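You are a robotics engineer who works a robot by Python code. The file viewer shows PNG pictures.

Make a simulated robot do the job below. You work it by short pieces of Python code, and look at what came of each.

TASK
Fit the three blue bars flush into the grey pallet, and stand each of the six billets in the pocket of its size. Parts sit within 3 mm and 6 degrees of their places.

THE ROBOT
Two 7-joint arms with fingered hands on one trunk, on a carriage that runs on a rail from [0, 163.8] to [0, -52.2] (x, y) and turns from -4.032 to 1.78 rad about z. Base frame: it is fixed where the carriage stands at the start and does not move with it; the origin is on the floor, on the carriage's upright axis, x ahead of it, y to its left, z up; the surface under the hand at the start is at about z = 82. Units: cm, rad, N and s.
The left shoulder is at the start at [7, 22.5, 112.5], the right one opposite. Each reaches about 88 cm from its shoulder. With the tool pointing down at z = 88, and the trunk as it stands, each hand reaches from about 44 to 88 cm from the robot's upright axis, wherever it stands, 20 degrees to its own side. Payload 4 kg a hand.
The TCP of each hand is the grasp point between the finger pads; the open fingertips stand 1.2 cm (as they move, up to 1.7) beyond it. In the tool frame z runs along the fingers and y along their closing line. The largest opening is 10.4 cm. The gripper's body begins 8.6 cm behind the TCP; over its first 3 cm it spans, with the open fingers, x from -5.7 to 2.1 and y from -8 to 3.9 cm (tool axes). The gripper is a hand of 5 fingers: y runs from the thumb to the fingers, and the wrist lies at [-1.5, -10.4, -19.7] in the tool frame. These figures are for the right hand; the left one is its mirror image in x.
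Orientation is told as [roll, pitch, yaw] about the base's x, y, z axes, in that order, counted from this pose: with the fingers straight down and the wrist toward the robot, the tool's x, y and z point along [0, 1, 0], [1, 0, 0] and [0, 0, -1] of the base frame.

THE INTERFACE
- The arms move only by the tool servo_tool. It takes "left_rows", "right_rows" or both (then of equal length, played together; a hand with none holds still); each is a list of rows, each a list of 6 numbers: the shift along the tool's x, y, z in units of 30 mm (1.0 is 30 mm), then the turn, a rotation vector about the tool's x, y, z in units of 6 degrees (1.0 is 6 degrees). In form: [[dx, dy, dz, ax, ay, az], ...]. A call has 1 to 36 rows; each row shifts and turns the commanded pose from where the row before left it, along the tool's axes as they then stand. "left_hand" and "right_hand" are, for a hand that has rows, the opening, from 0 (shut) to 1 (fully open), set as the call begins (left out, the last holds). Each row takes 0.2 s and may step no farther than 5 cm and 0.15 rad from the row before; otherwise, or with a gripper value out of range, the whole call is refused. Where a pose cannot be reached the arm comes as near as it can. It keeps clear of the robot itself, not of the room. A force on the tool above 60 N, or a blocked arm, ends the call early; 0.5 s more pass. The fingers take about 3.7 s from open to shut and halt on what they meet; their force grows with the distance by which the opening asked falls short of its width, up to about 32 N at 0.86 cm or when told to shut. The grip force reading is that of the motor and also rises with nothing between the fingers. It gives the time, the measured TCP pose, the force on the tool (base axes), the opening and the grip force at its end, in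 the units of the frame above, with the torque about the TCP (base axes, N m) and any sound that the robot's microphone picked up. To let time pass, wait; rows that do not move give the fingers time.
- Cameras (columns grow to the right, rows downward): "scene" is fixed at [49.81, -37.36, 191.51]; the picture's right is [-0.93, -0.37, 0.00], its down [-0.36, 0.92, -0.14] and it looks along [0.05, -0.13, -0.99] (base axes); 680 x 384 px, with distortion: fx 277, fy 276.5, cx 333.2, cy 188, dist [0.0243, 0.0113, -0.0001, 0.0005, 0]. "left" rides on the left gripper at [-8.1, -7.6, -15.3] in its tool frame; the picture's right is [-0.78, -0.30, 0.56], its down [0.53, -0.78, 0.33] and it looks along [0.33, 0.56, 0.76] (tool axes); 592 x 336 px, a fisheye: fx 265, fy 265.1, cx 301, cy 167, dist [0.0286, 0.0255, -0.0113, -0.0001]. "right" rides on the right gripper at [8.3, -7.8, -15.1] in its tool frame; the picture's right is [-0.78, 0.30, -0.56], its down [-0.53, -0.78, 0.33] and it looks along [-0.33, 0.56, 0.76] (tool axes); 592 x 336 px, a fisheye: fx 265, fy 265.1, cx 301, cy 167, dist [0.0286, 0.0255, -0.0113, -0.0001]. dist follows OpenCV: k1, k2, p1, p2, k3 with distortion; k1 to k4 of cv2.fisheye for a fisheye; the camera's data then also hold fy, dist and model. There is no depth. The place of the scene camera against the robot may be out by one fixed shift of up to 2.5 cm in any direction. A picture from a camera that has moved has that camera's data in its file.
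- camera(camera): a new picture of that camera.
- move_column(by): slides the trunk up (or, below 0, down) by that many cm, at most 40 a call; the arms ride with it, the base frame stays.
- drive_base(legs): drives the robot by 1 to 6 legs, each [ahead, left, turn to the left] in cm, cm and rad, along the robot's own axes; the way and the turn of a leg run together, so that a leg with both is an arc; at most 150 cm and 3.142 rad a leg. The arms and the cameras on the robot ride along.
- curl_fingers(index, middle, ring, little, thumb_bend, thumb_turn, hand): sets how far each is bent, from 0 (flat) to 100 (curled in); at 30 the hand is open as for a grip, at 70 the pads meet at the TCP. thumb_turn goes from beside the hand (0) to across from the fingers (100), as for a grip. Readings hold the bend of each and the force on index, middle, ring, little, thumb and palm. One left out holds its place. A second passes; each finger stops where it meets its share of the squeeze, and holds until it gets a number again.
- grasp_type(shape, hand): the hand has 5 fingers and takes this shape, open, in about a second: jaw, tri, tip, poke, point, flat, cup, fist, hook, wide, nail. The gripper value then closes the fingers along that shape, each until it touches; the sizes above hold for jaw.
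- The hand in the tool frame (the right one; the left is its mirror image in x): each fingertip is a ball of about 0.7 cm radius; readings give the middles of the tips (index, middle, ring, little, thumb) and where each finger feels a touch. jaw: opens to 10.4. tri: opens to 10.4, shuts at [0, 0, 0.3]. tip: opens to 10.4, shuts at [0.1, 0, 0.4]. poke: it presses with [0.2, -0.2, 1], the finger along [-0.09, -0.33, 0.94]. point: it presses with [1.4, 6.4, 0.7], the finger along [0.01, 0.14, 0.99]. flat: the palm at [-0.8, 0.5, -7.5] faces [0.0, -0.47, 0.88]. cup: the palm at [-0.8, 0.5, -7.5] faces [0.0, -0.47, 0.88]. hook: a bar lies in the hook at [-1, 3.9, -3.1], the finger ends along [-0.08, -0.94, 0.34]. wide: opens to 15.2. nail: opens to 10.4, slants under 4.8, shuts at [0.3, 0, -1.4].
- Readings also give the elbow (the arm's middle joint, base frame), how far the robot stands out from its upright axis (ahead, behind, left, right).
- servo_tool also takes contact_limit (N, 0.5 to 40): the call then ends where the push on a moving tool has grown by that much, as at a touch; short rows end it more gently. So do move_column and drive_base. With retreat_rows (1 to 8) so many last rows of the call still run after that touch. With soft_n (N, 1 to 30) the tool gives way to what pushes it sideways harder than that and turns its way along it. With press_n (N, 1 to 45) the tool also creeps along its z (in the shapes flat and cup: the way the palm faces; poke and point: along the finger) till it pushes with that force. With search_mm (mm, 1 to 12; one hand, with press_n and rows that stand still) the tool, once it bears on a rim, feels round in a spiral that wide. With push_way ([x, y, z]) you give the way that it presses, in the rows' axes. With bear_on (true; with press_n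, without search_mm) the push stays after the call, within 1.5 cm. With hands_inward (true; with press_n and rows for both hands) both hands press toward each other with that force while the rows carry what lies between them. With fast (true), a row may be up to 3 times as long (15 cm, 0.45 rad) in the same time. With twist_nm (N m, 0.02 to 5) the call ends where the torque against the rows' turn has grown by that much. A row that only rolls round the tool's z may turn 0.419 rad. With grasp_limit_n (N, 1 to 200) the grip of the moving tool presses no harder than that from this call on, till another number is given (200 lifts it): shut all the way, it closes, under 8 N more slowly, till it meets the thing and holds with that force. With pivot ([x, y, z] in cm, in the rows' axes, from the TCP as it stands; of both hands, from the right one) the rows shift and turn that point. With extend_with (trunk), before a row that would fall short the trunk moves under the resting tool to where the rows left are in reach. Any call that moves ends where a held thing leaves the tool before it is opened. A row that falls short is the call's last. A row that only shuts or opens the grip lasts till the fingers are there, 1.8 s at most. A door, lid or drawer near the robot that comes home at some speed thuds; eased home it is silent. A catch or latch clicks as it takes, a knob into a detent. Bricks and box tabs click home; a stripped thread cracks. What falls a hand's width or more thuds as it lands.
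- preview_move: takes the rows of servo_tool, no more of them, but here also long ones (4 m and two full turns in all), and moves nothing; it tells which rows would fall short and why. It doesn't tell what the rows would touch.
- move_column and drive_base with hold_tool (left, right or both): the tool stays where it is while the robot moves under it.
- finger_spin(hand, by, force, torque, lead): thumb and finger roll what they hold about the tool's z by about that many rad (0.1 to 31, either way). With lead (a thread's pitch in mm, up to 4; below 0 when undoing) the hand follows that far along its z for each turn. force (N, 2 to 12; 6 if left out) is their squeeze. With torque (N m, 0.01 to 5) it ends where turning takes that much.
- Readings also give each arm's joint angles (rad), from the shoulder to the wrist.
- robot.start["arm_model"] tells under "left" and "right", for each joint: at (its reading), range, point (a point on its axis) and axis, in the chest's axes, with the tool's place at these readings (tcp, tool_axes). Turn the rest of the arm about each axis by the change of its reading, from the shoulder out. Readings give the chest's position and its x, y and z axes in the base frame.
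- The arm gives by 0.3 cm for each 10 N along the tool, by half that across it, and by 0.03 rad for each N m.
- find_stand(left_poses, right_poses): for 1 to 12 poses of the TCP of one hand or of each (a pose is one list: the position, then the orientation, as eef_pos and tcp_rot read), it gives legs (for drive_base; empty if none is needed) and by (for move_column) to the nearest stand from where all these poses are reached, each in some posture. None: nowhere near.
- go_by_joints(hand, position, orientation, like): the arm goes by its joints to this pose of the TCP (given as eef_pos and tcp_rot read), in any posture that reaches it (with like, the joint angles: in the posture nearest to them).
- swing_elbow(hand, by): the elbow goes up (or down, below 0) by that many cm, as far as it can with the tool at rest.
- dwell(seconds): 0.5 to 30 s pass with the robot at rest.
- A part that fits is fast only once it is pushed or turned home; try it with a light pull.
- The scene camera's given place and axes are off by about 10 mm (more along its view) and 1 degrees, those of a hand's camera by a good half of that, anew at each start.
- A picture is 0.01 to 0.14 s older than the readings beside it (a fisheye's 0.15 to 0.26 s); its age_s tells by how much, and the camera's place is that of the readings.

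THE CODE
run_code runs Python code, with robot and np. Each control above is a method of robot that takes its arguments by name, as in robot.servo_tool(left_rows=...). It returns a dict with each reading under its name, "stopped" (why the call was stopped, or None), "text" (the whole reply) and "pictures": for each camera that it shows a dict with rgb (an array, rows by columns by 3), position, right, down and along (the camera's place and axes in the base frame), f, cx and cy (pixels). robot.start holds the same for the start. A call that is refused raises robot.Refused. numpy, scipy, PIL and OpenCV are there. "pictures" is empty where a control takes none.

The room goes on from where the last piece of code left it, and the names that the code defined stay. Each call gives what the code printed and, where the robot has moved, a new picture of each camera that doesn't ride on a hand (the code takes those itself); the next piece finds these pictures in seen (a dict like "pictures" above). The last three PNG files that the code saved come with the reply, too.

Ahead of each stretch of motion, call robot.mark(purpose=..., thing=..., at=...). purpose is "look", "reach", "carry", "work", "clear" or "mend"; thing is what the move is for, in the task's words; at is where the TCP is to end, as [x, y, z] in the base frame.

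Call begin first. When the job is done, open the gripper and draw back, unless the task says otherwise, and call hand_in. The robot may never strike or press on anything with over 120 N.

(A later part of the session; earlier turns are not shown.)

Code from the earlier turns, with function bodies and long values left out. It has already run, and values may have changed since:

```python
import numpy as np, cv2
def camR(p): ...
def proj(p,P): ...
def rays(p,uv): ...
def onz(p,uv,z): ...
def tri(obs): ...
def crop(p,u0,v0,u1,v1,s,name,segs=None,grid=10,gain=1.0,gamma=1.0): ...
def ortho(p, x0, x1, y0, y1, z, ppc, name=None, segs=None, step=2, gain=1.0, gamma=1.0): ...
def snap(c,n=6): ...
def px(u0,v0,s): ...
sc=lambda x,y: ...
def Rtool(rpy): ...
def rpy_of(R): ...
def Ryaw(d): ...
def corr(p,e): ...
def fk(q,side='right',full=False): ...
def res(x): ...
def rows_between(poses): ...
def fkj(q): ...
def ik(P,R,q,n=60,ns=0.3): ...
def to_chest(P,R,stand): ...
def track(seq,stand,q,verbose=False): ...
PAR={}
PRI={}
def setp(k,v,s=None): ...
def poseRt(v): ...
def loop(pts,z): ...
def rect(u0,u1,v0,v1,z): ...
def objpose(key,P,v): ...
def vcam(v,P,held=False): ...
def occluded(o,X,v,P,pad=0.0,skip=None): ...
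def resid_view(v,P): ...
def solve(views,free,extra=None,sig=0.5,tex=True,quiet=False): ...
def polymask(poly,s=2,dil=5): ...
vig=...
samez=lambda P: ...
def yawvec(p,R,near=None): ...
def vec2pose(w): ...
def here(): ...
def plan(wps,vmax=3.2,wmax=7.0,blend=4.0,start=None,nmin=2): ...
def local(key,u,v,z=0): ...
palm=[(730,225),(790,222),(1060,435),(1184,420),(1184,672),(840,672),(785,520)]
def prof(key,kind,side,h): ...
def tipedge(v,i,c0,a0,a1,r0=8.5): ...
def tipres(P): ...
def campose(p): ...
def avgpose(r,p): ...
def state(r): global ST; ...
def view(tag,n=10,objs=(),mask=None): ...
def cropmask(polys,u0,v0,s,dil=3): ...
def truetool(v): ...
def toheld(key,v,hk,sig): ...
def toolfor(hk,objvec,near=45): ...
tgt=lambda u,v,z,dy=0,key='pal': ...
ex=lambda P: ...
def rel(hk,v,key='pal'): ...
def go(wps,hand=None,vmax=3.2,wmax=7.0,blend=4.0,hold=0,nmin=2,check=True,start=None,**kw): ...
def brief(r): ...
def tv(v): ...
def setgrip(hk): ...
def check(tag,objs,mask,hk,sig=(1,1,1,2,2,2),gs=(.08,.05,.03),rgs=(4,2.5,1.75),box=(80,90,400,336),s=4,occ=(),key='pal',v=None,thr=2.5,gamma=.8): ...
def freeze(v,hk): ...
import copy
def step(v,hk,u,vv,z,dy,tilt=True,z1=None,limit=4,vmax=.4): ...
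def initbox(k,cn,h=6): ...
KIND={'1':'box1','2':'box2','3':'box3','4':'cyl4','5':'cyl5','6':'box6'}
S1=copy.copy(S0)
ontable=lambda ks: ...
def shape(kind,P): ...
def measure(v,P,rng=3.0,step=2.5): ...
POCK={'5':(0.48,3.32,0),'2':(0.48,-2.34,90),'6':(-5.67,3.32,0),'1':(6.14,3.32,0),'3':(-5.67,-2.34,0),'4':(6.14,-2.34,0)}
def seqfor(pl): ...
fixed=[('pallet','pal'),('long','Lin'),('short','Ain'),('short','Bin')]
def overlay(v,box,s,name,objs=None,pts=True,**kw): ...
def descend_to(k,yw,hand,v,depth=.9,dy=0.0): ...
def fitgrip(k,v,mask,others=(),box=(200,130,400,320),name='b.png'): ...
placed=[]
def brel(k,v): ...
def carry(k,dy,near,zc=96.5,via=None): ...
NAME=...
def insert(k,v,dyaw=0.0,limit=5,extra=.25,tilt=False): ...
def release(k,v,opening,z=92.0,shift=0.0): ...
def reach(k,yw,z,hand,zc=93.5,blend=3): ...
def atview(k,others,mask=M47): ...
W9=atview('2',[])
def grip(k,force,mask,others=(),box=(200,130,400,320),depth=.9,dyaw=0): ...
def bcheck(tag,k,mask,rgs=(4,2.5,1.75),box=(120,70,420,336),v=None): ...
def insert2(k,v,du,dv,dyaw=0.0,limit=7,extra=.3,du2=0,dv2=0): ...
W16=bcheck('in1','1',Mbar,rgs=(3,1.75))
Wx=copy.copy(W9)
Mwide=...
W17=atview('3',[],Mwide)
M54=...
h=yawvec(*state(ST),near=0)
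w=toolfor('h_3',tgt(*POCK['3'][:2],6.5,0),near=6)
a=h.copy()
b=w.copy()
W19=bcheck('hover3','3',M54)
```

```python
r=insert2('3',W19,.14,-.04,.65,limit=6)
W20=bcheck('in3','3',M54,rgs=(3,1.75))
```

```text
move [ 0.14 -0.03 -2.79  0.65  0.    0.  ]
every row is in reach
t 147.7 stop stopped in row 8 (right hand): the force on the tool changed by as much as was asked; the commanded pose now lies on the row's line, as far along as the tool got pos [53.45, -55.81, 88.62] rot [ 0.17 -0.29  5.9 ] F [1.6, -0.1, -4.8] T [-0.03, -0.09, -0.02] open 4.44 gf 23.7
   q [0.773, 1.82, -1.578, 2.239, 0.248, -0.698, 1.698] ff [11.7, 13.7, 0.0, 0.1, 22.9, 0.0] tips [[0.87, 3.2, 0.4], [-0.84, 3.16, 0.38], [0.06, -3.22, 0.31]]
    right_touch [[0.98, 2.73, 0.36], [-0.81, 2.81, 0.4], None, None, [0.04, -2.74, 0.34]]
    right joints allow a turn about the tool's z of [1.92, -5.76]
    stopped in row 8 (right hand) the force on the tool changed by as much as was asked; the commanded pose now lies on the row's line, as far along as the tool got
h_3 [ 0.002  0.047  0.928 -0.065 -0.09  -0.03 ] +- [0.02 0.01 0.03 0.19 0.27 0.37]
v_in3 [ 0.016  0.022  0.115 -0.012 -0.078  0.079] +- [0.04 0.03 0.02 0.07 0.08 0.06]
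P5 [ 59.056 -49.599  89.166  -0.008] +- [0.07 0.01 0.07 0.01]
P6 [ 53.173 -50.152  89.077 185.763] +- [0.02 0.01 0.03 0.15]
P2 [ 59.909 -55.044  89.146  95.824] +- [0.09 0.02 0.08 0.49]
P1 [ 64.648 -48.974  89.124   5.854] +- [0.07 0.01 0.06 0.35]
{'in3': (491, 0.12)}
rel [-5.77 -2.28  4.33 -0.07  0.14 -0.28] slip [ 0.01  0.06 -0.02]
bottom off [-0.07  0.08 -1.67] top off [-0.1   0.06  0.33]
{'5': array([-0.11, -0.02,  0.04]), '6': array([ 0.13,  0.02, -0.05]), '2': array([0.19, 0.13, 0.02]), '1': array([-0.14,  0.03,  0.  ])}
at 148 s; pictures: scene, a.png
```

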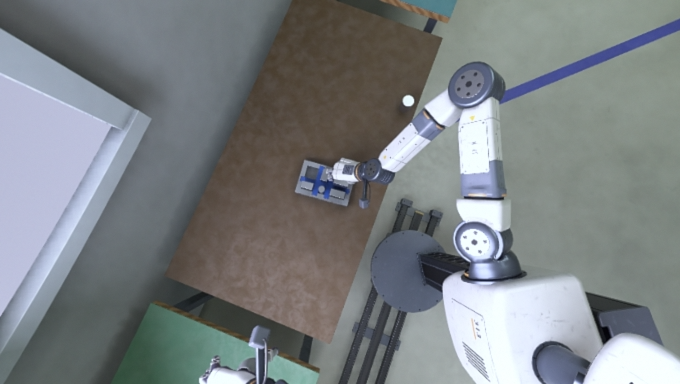

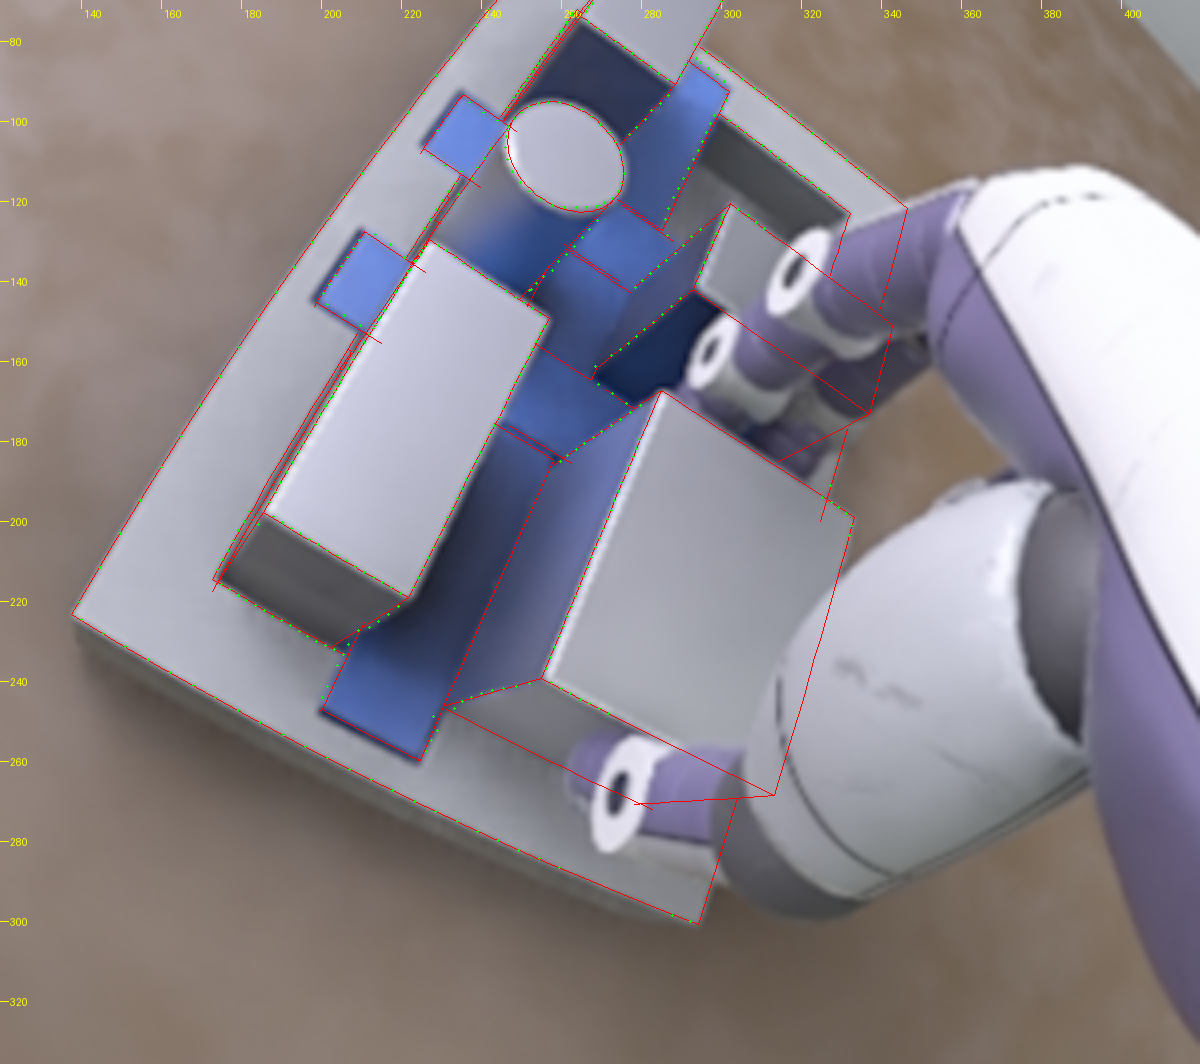

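```python
s=yawvec(*state(ST),near=0); Rp,_=poseRt(PAR['pal']); w1=s+np.r_[Rp@[.13,-.02,-.05],0,0,0]; w2=w1-[0,0,.7,0,0,0]
r=robot.servo_tool(right_rows=rows_between([vec2pose(x) for x in [s,w1]+[w1+(w2-w1)*f for f in (.3,.6,.85,1,1,1)]]),contact_limit=7); brief(r)
W21=bcheck('in3b','3',M54,rgs=(3,1.75))
```

```text
t 149.4 stop stopped in row 6 (right hand): the force on the tool changed by as much as was asked; the commanded pose now lies on the row's line, as far along as the tool got pos [53.5, -55.82, 88.17] rot [ 0.17 -0.17  5.9 ] F [-1.1, 0.2, -3.1] T [-0.02, -0.02, 0.02] open 4.43 gf 23.9
   q [0.771, 1.81, -1.583, 2.229, 0.239, -0.696, 1.705] ff [11.2, 14.0, 0.1, 0.1, 24.0, 0.0] tips [[0.87, 3.2, 0.4], [-0.84, 3.16, 0.38], [0.06, -3.22, 0.31]]
    right_touch [[0.89, 2.77, 0.38], [-0.85, 2.73, 0.32], None, None, [0.13, -2.87, 0.3]]
    right joints allow a turn about the tool's z of [1.92, -5.76]
    stopped in row 6 (right hand) the force on the tool changed by as much as was asked; the commanded pose now lies on the row's line, as far along as the tool got
h_3 [-0.013  0.054  0.93  -0.021 -0.575  0.104] +- [0.02 0.01 0.03 0.18 0.28 0.37]
v_in3b [ 0.026  0.041 -0.007  0.021 -0.045  0.069] +- [0.04 0.03 0.02 0.07 0.08 0.06]
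P5 [ 59.071 -49.599  89.151  -0.008] +- [0.07 0.01 0.07 0.01]
P6 [ 53.174 -50.152  89.079 185.794] +- [0.02 0.01 0.03 0.14]
P2 [ 59.988 -55.038  89.18   95.873] +- [0.09 0.02 0.08 0.52]
P1 [ 64.625 -48.963  89.144   5.271] +- [0.08 0.01 0.06 0.37]
{'in3b': (489, 0.12)}
rel [-5.76 -2.24  4.   -0.01 -0.37 -0.06] slip [-0.01  0.05 -0.02]
bottom off [-0.08  0.06 -2.  ] top off [-0.09  0.1   0.  ]
{'5': array([-0.09, -0.03,  0.03]), '6': array([ 0.13,  0.02, -0.04]), '2': array([0.27, 0.13, 0.06]), '1': array([-0.16,  0.04,  0.02])}
at 149 s; pictures: scene, a.png
```

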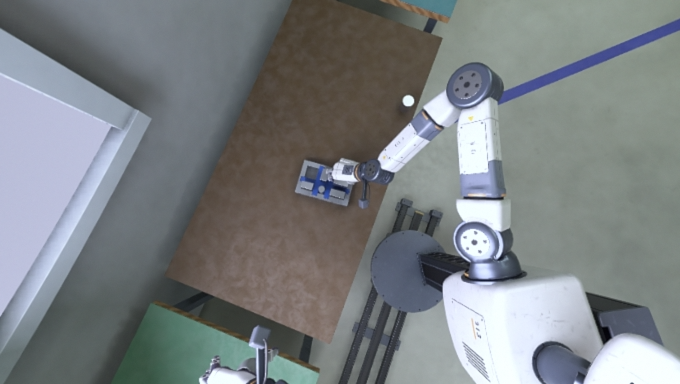

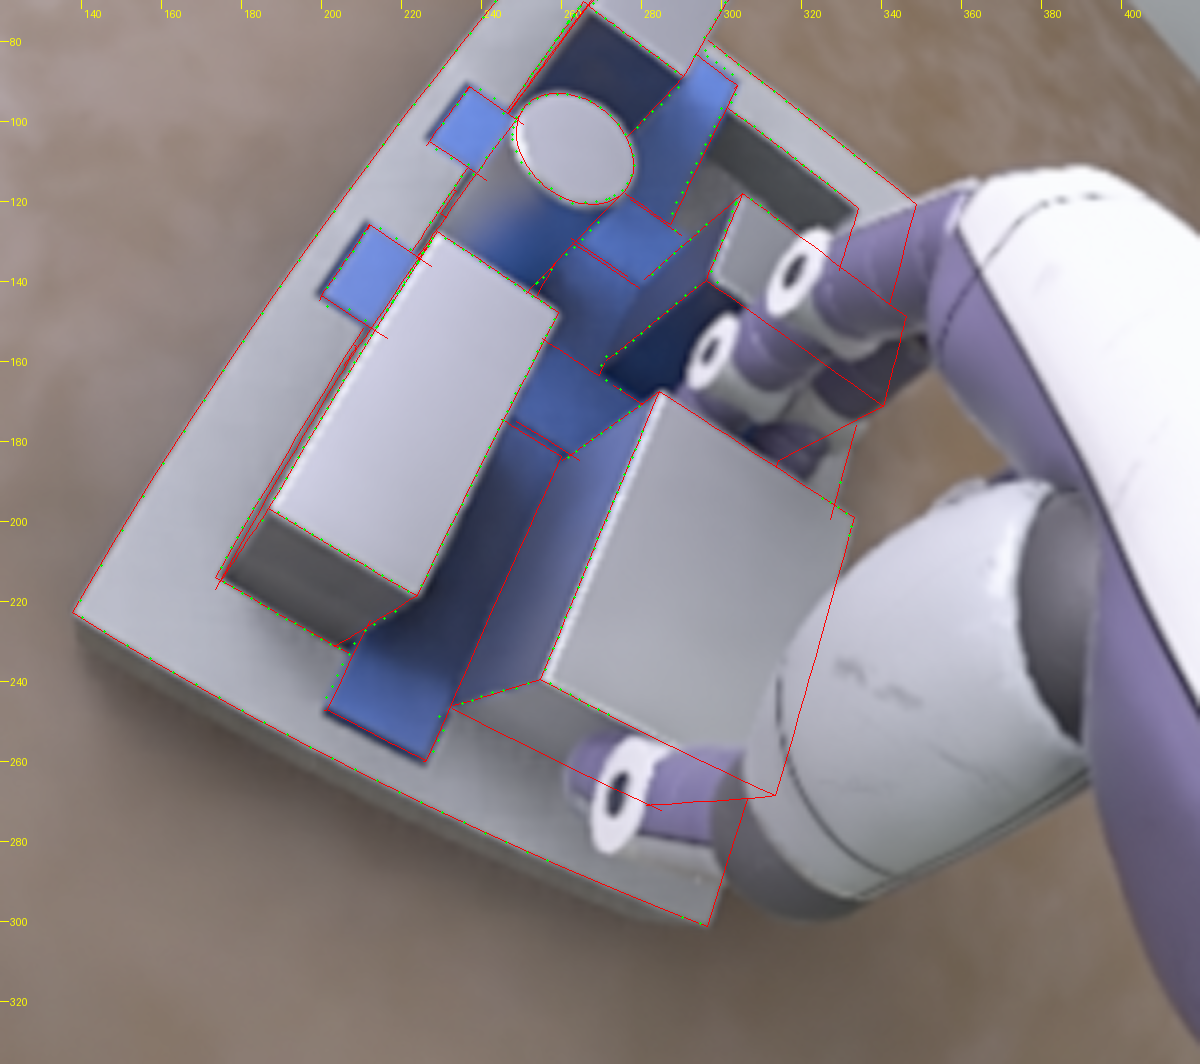

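```python
k='3'; w=rel('h_3',W21); setp('P3',np.r_[local('pal',w[0],w[1],3.97),PAR['pal'][3]+w[3]],[.15,.15,.1,2]); placed.append(k)
h=yawvec(*state(ST),near=0); h2=h+np.r_[state(ST)[1]@[0,-.2,0],0,0,0]; up=np.r_[h2[:2],92,h[3],0,0]
robot.mark(purpose='clear',thing=NAME[k],at=[float(x) for x in up[:3]])
rows,_=plan([up],vmax=1.3,start=h2)
r=robot.servo_tool(right_rows=[[0]*6,[0,-.1/3,0,0,0,0],[0,-.1/3,0,0,0,0],[0]*6]+rows,right_hand=.56); brief(r)
W22=view('after3',objs=fixed+[(KIND[j],'P'+j) for j in placed],mask=Mwide|M54); W22.update(sides=True,abs=True,thr=1.2); setp('v_after3',np.zeros(6),[.3]*3+[.15]*3)
PAR['P2']=PRI['P2'][0].copy()
for rg in (5,3,1.75): measure(W22,PAR,rg); solve([W22],['v_after3']+['P'+j for j in placed],quiet=rg>2)
Rp,tp=poseRt(PAR['pal']); print({j:(Rp.T@(PAR['P'+j][:3]-tp)-[*POCK[j][:2],4]).round(2) for j in placed})
overlay(W22,(100,70,420,336),4,'a.png',gamma=.7)
```

```text
t 152.3 stop None pos [53.55, -55.76, 92.04] rot [ 0.17 -0.17  6.02] F [0.1, -0.5, 0.2] T [0.03, 0.01, -0.02] open 5.93 gf 0.0
   q [0.763, 1.897, -1.482, 2.295, 0.387, -0.695, 1.593] ff [0.0, 0.1, 0.1, 0.1, 0.0, 0.0] tips [[0.89, 3.7, 0.41], [-0.9, 3.74, 0.42], [0.0, -3.68, 0.29]]
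    right joints allow a turn about the tool's z of [1.92, -5.76]
v_after3 [-0.032  0.255  0.116  0.067 -0.084  0.227] +- [0.05 0.05 0.02 0.09 0.1  0.08]
P5 [ 59.2   -49.617  89.056  -0.008] +- [0.06 0.02 0.08 0.01]
P6 [ 53.125 -50.172  89.092 185.518] +- [0.02 0.01 0.05 0.18]
P2 [ 59.617 -55.085  89.1    95.909] +- [0.05 0.02 0.07 0.56]
P1 [ 64.733 -48.981  89.124   5.691] +- [0.07 0.01 0.07 0.37]
P3 [ 53.497 -55.752  89.13    5.889] +- [0.02 0.02 0.04 0.19]
{'after3': (506, 0.12)}
{'5': array([ 0.03, -0.06, -0.07]), '6': array([ 0.08,  0.01, -0.03]), '2': array([-0.11,  0.12, -0.02]), '1': array([-0.06,  0.01,  0.  ]), '3': array([-0.11,  0.08,  0.01])}
at 152 s; pictures: scene, a.png
```

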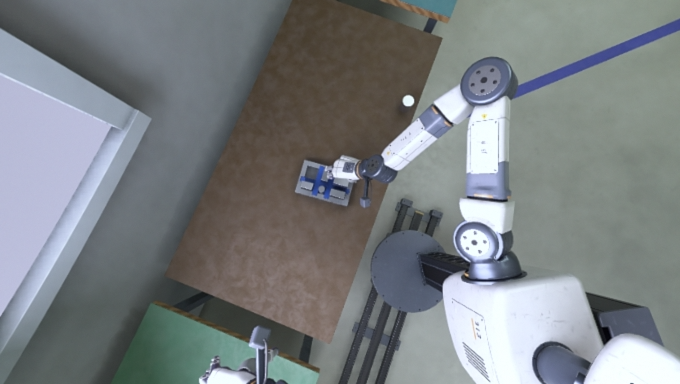

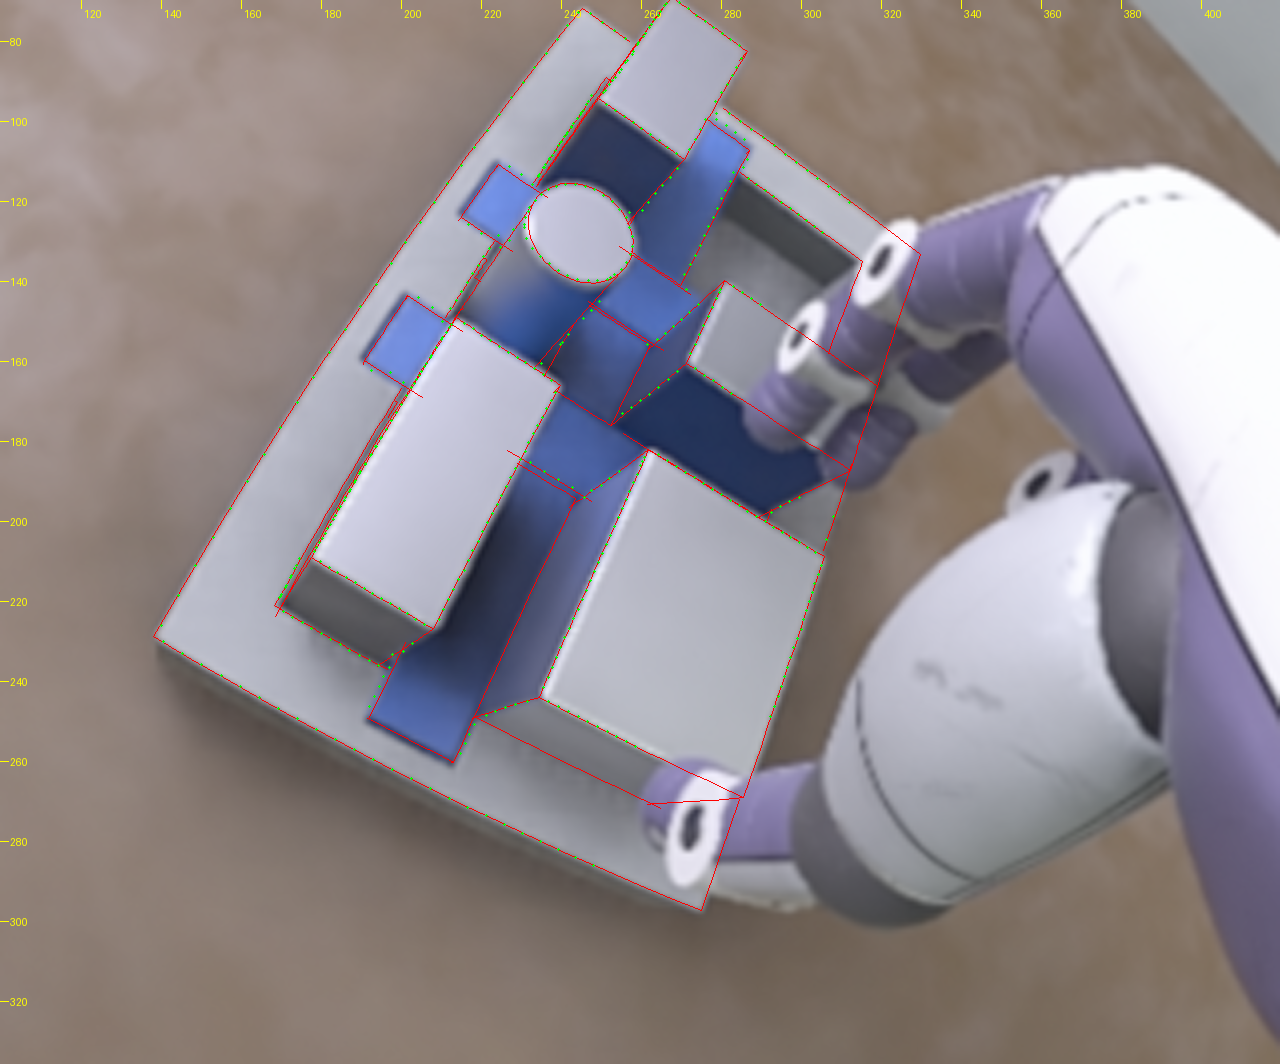

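```python
Wx=copy.copy(W17); Wx['objs']=[('cyl4','B4')]; setp('B4',PAR['B4'],[.3,.3,.03,.01]); setp('cyl4',[4.38,5.93],.02)
for rg in (4,2): measure(Wx,PAR,rg); solve([Wx,S1],['B4'])
pv=robot.preview_move(right_rows=rows_between([state(ST)]+[(s[:3],Ryaw(s[3])) for s in seqfor([('4',-39,-39)])]))['text']; print(pv)
assert 'every row' in pv
r=reach('4',-39,87.25,.64,zc=94)
W23=atview('4',[],Mwide|M54)
```

```text
B4 [ 40.642 -94.114  88.084   0.   ] +- [0.01 0.01 0.03 0.01]
{'at3': (19, 0.26), 'S1': (146, 0.26)}
B4 [ 40.654 -94.138  88.082   0.   ] +- [0.01 0.01 0.03 0.01]
{'at3': (28, 0.23), 'S1': (146, 0.26)}
every row is in reach
right fingertips at the last pose, as now bent (base frame): [[68.6, -56.3, 87.9], [67.5, -57.8, 87.9], [63.1, -56.2, 93.9], [62.3, -57.1, 94.5], [62.3, -52.4, 88.0]]
t 156.4 stop None pos [40.52, -94.2, 87.07] rot [ -0.11   0.   -39.13] F [0.3, 0.2, -0.5] T [-0.01, -0.02, 0.02] open 6.71 gf 0.1
   q [1.148, 2.295, -2.22, 1.688, 0.281, -0.209, 1.89] ff [0.0, 0.1, 0.0, 0.0, 0.1, 0.0] tips [[0.94, 3.95, 0.39], [-0.93, 4.0, 0.38], [0.09, -4.07, 0.31]]
    right_mean force [0.31, 0.25, -0.36]
    right joints allow a turn about the tool's z of [3.142, -6.283]
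   rows 20 err [-0.18 -0.07 -0.11 -0.06 -0.16  0.05]
B4 [ 40.811 -94.107  88.079   0.   ] +- [0.06 0.06 0.03 0.01]
v_at4 [ 0.007 -0.001 -0.008 -0.004 -0.026  0.01 ] +- [0.05 0.05 0.05 0.07 0.07 0.07]
{'at4': (48, 0.27)}
h_4 [ 0.21  0.29  0.93 39.06  0.07 -0.13]
at 156 s; pictures: scene, a.png
```

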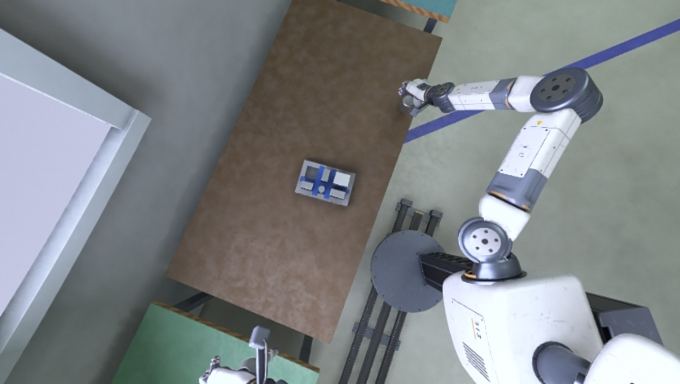

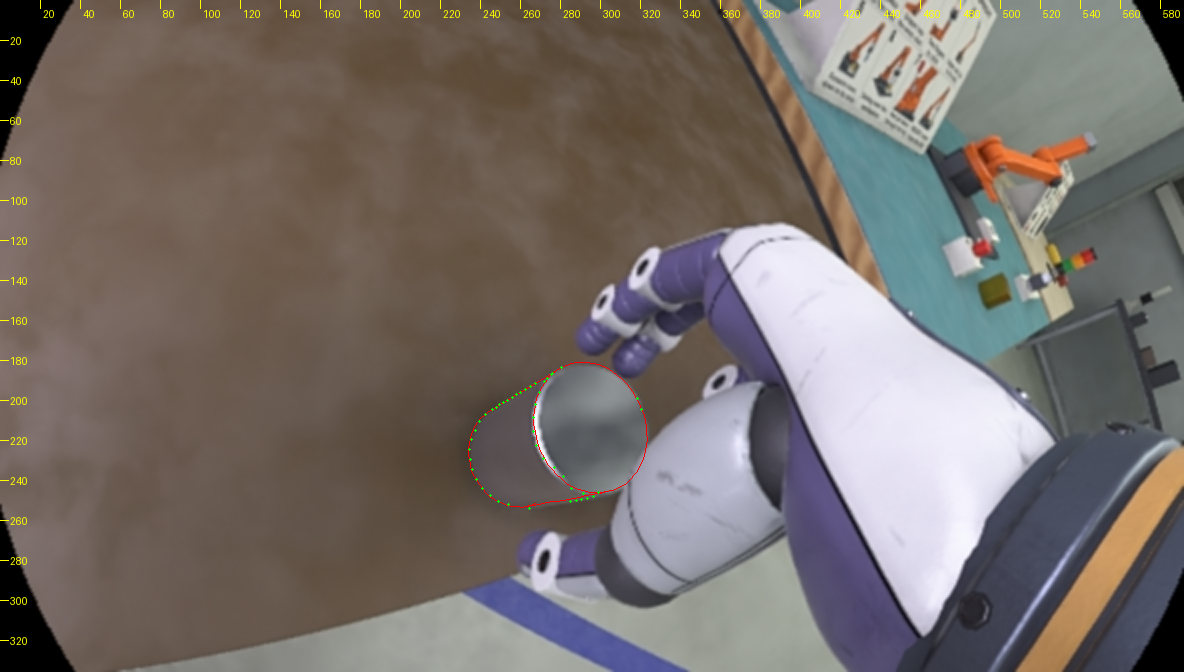

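```python
setp('cyl4',[4.42,5.93],.02)
M44=polymask([(562,362),(585,312),(638,258)]+palm+[(650,595),(538,565),(528,512),(548,493),(612,505),(635,440),(700,395),(690,345),(622,400)],dil=3)|vig
PAR['h_4'][0]-=.04
W24=grip('4',18,M44,depth=.8)
assert ST['right_grasp_force']>14 and np.abs(PAR['h_4'][:2]).max()<.4
r=carry('4',-39+PAR['h_4'][3]-PAR['pal'][3],-39,zc=96)
W25=bcheck('hover4','4',M44)
```

```text
t 158.3 stop None pos [40.75, -93.99, 87.23] rot [ -0.11   0.11 -39.13] F [1.2, -0.6, 0.4] T [-0.02, -0.03, -0.04] open 3.83 gf 12.6
   q [1.141, 2.29, -2.213, 1.691, 0.288, -0.215, 1.892] ff [5.2, 6.1, 0.0, 0.0, 10.5, 0.0] tips [[0.9, 2.4, 0.36], [-0.86, 2.48, 0.41], [-0.03, -2.75, 0.32]]
    right_mean force [0.32, -0.38, 0.03]
    right_touch [[0.75, 1.99, 0.42], [-0.78, 2.06, 0.41], None, None, [-0.1, -2.28, 0.36]]
    right joints allow a turn about the tool's z of [3.142, -6.283]
t 159.0 stop None pos [40.75, -94.0, 87.25] rot [ -0.11   0.   -39.13] F [0.6, 0.5, -0.4] T [0.04, -0.01, 0.01] open 3.75 gf 12.3
   q [1.141, 2.29, -2.213, 1.691, 0.288, -0.215, 1.892] ff [5.7, 5.7, 0.0, 0.0, 10.7, 0.1] tips [[0.9, 2.4, 0.36], [-0.86, 2.48, 0.41], [-0.03, -2.75, 0.32]]
    right_mean force [0.25, 0.13, -0.34]
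    right_touch [[0.76, 2.02, 0.41], [-0.8, 2.15, 0.42], None, None, [-0.11, -2.24, 0.37]]
    right joints allow a turn about the tool's z of [3.142, -6.283]
G4 [ 40.711 -94.03   88.08    0.     -0.028  -0.012] +- [0.06 0.06 0.02 0.01 0.1  0.09]
cyl4 [4.43  5.845] +- [0.02 0.06]
v_grip4 [-0.004  0.     0.009 -0.008 -0.015  0.   ] +- [0.05 0.05 0.05 0.07 0.07 0.07]
{'grip4': (38, 0.15)}
h_4 [-0.06 -0.09  0.74 39.06  0.02 -0.09]
Traceback (most recent call last):
  File "code67", line 6, in <module>
    assert ST['right_grasp_force']>14 and np.abs(PAR['h_4'][:2]).max()<.4
           ^^^^^^^^^^^^^^^^^^^^^^^^^^^^^^^^^^^^^^^^^^^^^^^^^^^^^^^^^^^^^^
AssertionError
at 159 s; pictures: scene, b.png
```

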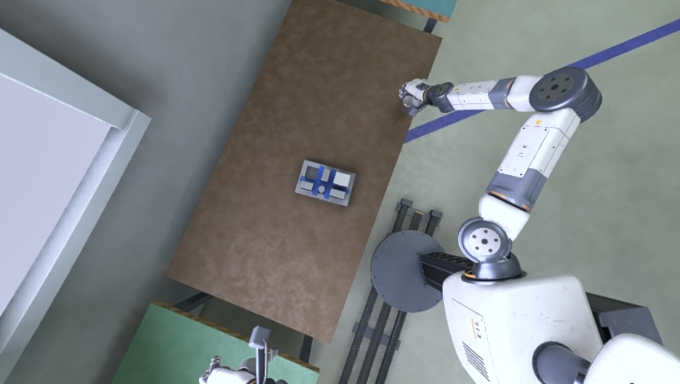

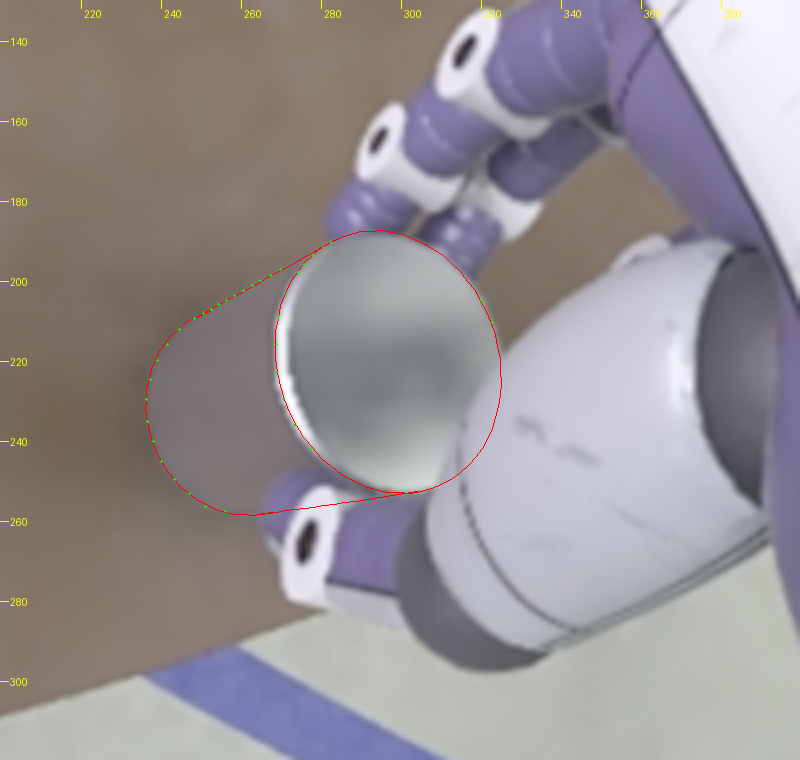

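```python
r=carry('4',-39+PAR['h_4'][3]-PAR['pal'][3],-39,zc=96)
W25=bcheck('hover4','4',M44)
```

```text
[ 65.46546593 -54.58948414  90.87928125 -39.          -0.07546372   0.05802852]
t 164.3 stop None pos [65.48, -54.9, 90.64] rot [ -0.11   0.11 -39.13] F [0.1, -0.4, -2.7] T [0.01, 0.0, 0.0] open 3.52 gf 18.0
   q [0.536, 1.429, -0.908, 1.908, 0.679, -1.405, 1.85] ff [8.0, 8.2, 0.0, 0.0, 15.8, 0.1] tips [[0.9, 2.4, 0.36], [-0.85, 2.43, 0.38], [-0.03, -2.75, 0.32]]
    right_mean force [0.06, -0.33, -2.38]
    right_touch [[0.73, 2.01, 0.44], [-0.78, 2.06, 0.45], None, None, [-0.05, -2.32, 0.29]]
    right joints allow a turn about the tool's z of [1.571, -1.047]
   rows 25 err [-0.04 -0.29 -0.18 -0.09 -0.07  0.08]
h_4 [-0.068 -0.105  0.753 39.065  0.012 -0.48 ] +- [0.02 0.02 0.04 0.01 0.21 0.27]
v_hover4 [ 0.048 -0.04  -0.209 -0.018 -0.002 -0.031] +- [0.04 0.03 0.03 0.08 0.09 0.07]
P5 [ 59.136 -49.636  89.095  -0.008] +- [0.03 0.03 0.09 0.01]
P6 [ 53.171 -50.104  89.073 185.782] +- [0.15 0.15 0.1  2.  ]
P2 [ 59.545 -55.19   89.086  96.264] +- [0.03 0.04 0.08 0.35]
P1 [ 64.772 -48.928  89.394   5.897] +- [0.01 0.01 0.04 0.22]
P3 [ 53.418 -55.856  89.157   5.229] +- [0.06 0.08 0.09 1.64]
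{'hover4': (359, 0.15)}
rel [ 6.04 -2.54  6.53 -5.83 -0.01 -0.24] slip [-0.   -0.01  0.01]
bottom off [-0.08 -0.21  0.53] top off [-0.1  -0.2   2.53]
{'5': array([-0.03, -0.07, -0.03]), '6': array([ 0.14,  0.07, -0.05]), '2': array([-0.19,  0.02, -0.04]), '1': array([-0.01,  0.06,  0.27]), '3': array([-0.2 , -0.02,  0.03])}
at 164 s; pictures: scene, a.png
```

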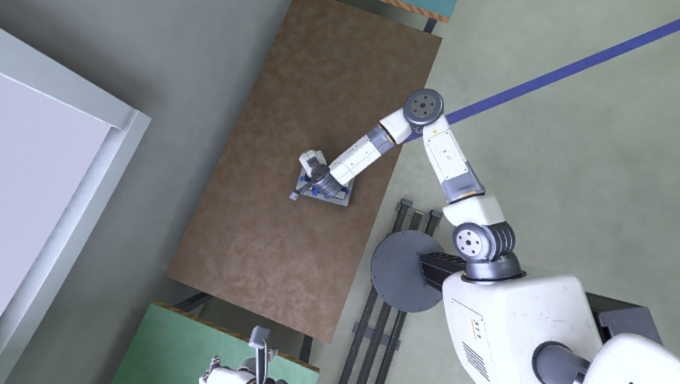

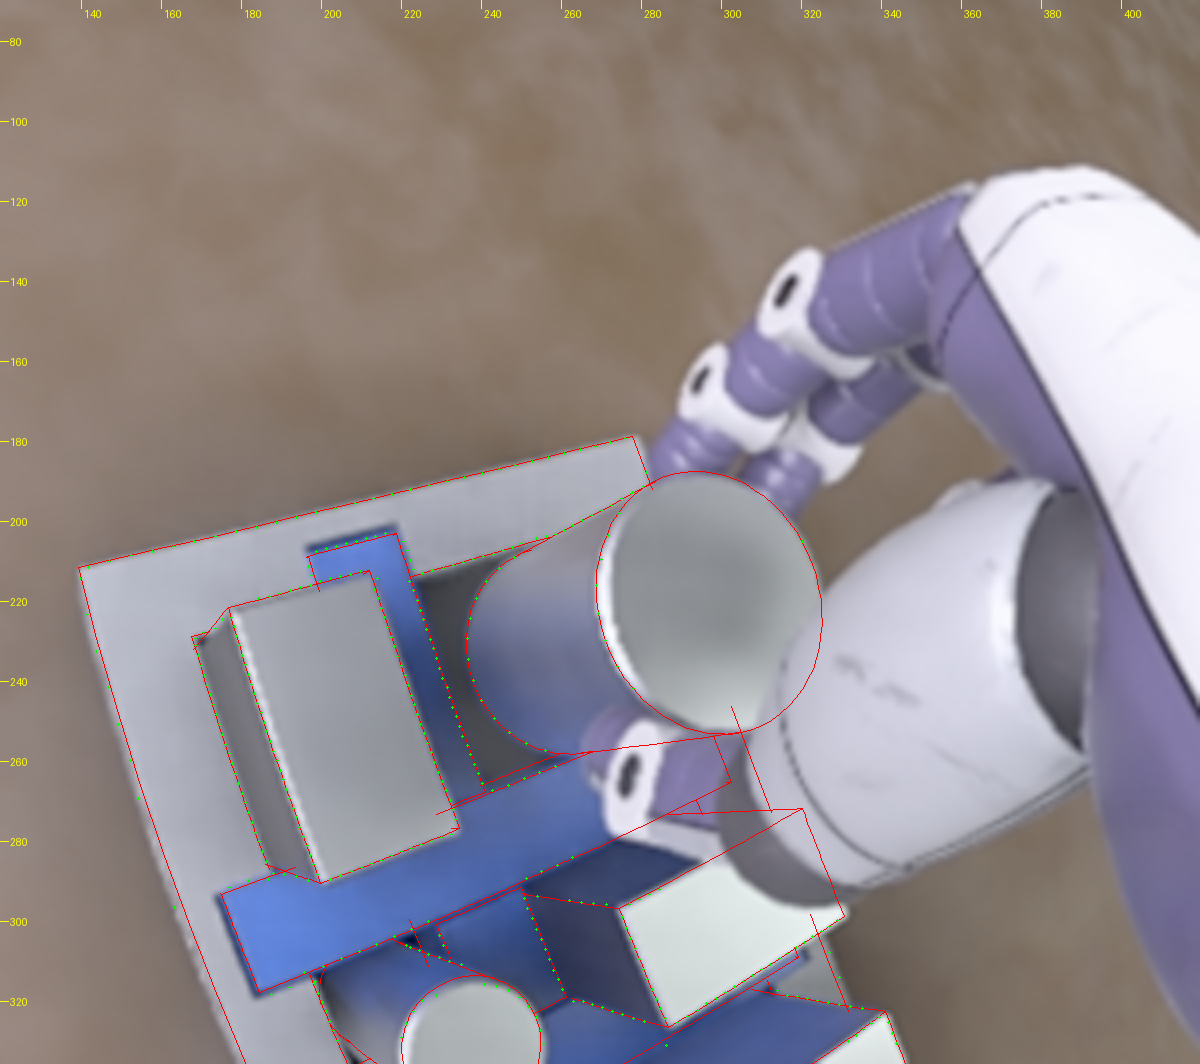

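```python
s=yawvec(*truetool(W25),near=0); Rp,_=poseRt(PAR['pal']); w1=s+np.r_[Rp@[.09,.22,-.1],0,0,0]; w2=w1-[0,0,2.6,0,0,0]
r=robot.servo_tool(right_rows=rows_between([vec2pose(x) for x in [s,w1]+[w1+(w2-w1)*f for f in (.04,.15,.33,.52,.7,.84,.93,1,1,1)]]),contact_limit=5); brief(r)
W26=bcheck('in4','4',M44,rgs=(3,1.75))
```

```text
t 166.6 stop None pos [65.59, -54.48, 88.29] rot [  0.     0.   -39.13] F [0.1, 0.1, 1.7] T [-0.01, 0.01, 0.01] open 3.59 gf 18.3
   q [0.51, 1.386, -0.923, 1.866, 0.632, -1.381, 1.869] ff [8.4, 9.2, 0.1, 0.1, 15.9, 0.0] tips [[0.9, 2.4, 0.36], [-0.85, 2.43, 0.38], [-0.03, -2.75, 0.32]]
    right_mean force [1.05, -0.61, 1.58]
    right_touch [[0.74, 2.01, 0.43], [-0.79, 2.04, 0.36], None, None, [-0.09, -2.27, 0.37]]
    right joints allow a turn about the tool's z of [1.571, -1.047]
h_4 [-0.041 -0.1    0.764 39.065 -0.535  0.004] +- [0.03 0.02 0.04 0.01 0.5  0.44]
v_in4 [ 0.185 -0.033 -0.1    0.001  0.033  0.033] +- [0.03 0.03 0.02 0.08 0.09 0.07]
P5 [ 59.136 -49.651  89.08   -0.008] +- [0.03 0.04 0.09 0.01]
P6 [ 53.171 -50.104  89.073 185.782] +- [0.15 0.15 0.1  2.  ]
P2 [ 59.583 -55.145  89.188  96.254] +- [0.03 0.04 0.07 0.34]
P1 [ 64.772 -48.941  89.347   5.73 ] +- [0.01 0.01 0.03 0.19]
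P3 [ 53.434 -55.837  89.158   4.801] +- [0.06 0.09 0.09 1.73]
{'in4': (316, 0.11)}
rel [ 6.22 -2.31  4.13 -5.89 -0.56  0.05] slip [ 0.02 -0.02  0.02]
bottom off [ 0.07 -0.03 -1.87] top off [0.08 0.03 0.13]
{'5': array([-0.03, -0.08, -0.04]), '6': array([ 0.14,  0.07, -0.05]), '2': array([-0.15,  0.07,  0.06]), '1': array([-0.01,  0.05,  0.22]), '3': array([-0.18,  0.  ,  0.04])}
at 167 s; pictures: scene, a.png
```

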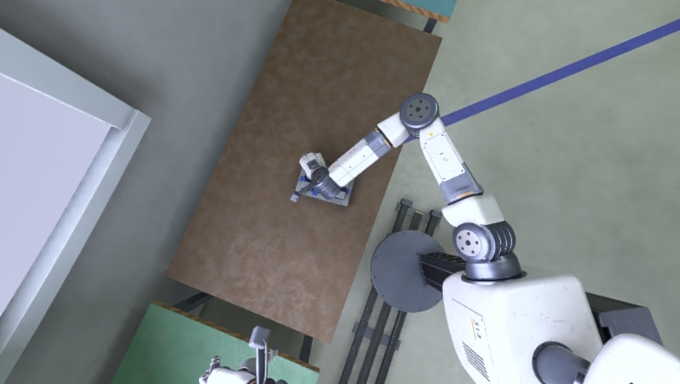

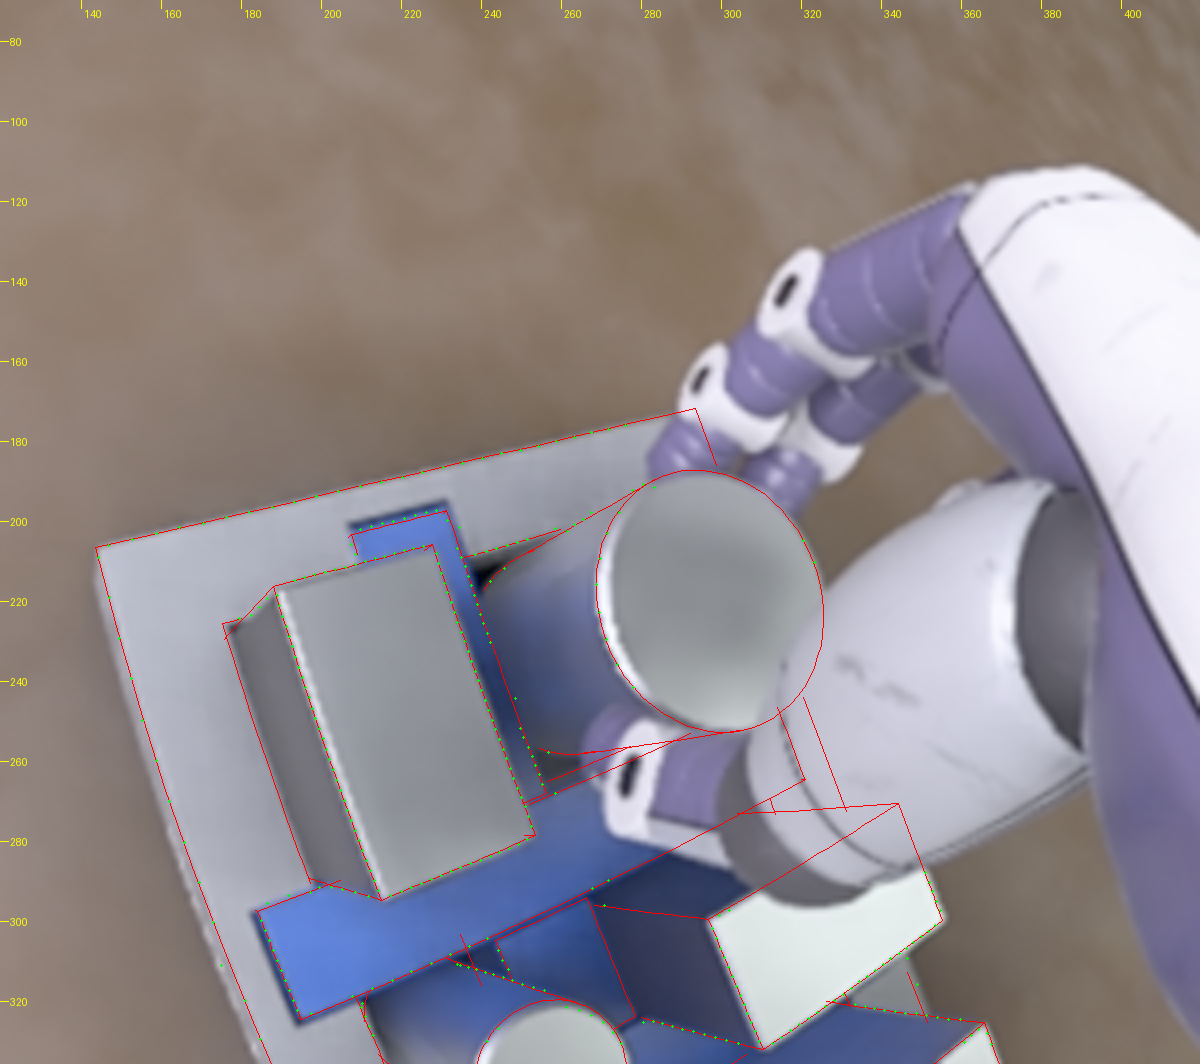

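```python
k='4'; w=rel('h_4',W26); setp('P4',np.r_[local('pal',w[0],w[1],3.97),0],[.15,.15,.1,.01]); placed.append(k)
h=yawvec(*state(ST),near=0); end=np.r_[53,-65,103,h[3],0,0]
robot.mark(purpose='clear',thing=NAME[k],at=[float(x) for x in end[:3]])
rows,_=plan([np.r_[h[:2],96,h[3],0,0],end],vmax=2.5,blend=3.5,start=h); rows=[[0]*6]*3+rows+[[0]*6]*2
pv=robot.preview_move(right_rows=rows)['text']; print(pv); assert 'every row' in pv
r=robot.servo_tool(right_rows=rows,right_hand=.52); brief(r)
allo=fixed+[(KIND[j],'P'+j) for j in placed]
WF=view('final',n=16,objs=allo,mask=Mwide|M54); WF.update(sides=True,abs=True,thr=1.5); setp('v_final',np.zeros(6),[.1]*3+[.1]*3)
for rg in (3,1.75): measure(WF,PAR,rg); solve([WF],['v_final']+['P'+j for j in placed],quiet=rg>2)
crop(WF,40,160,260,336,6,'a.png',gamma=.8,grid=20); overlay(WF,(40,160,260,336),6,'b.png',gamma=.8)
SF=snap('scene',12); crop(SF,280,145,375,220,11,'c.png')
```

```text
every row is in reach
right fingertips at the last pose, as now bent (base frame): [[55.3, -65.9, 102.5], [54.3, -67.3, 102.5], [51.0, -66.7, 109.5], [50.1, -67.5, 109.9], [50.7, -63.3, 102.6]]
t 171.8 stop None pos [52.89, -65.05, 102.79] rot [ -0.11   0.   -39.13] F [0.9, -0.1, 0.4] T [-0.01, -0.01, 0.0] open 5.39 gf 0.1
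   q [0.616, 2.187, -1.096, 2.363, 0.935, -1.059, 1.909] ff [0.0, 0.0, 0.0, 0.0, 0.0, 0.0] tips [[0.87, 3.44, 0.38], [-0.91, 3.5, 0.41], [0.04, -3.49, 0.29]]
    right_mean force [0.07, 0.0, -0.12]
    right joints allow a turn about the tool's z of [1.396, -6.283]
v_final [ 0.087  0.048 -0.078  0.053 -0.081 -0.035] +- [0.04 0.05 0.04 0.07 0.08 0.07]
P5 [ 59.156 -49.585  89.004  -0.008] +- [0.03 0.03 0.09 0.01]
P6 [ 53.118 -50.131  88.966 185.57 ] +- [0.02 0.02 0.08 0.31]
P2 [ 59.66  -55.084  89.043  96.163] +- [0.03 0.02 0.08 0.45]
P1 [ 64.788 -48.978  89.035   5.777] +- [0.04 0.02 0.08 0.45]
P3 [ 53.53  -55.745  89.044   5.8  ] +- [0.01 0.01 0.06 0.27]
P4 [ 65.38  -54.613  88.984  -0.   ] +- [0.04 0.02 0.08 0.01]
{'final': (526, 0.12)}
at 172 s; pictures: scene, a.png, b.png, c.png
```

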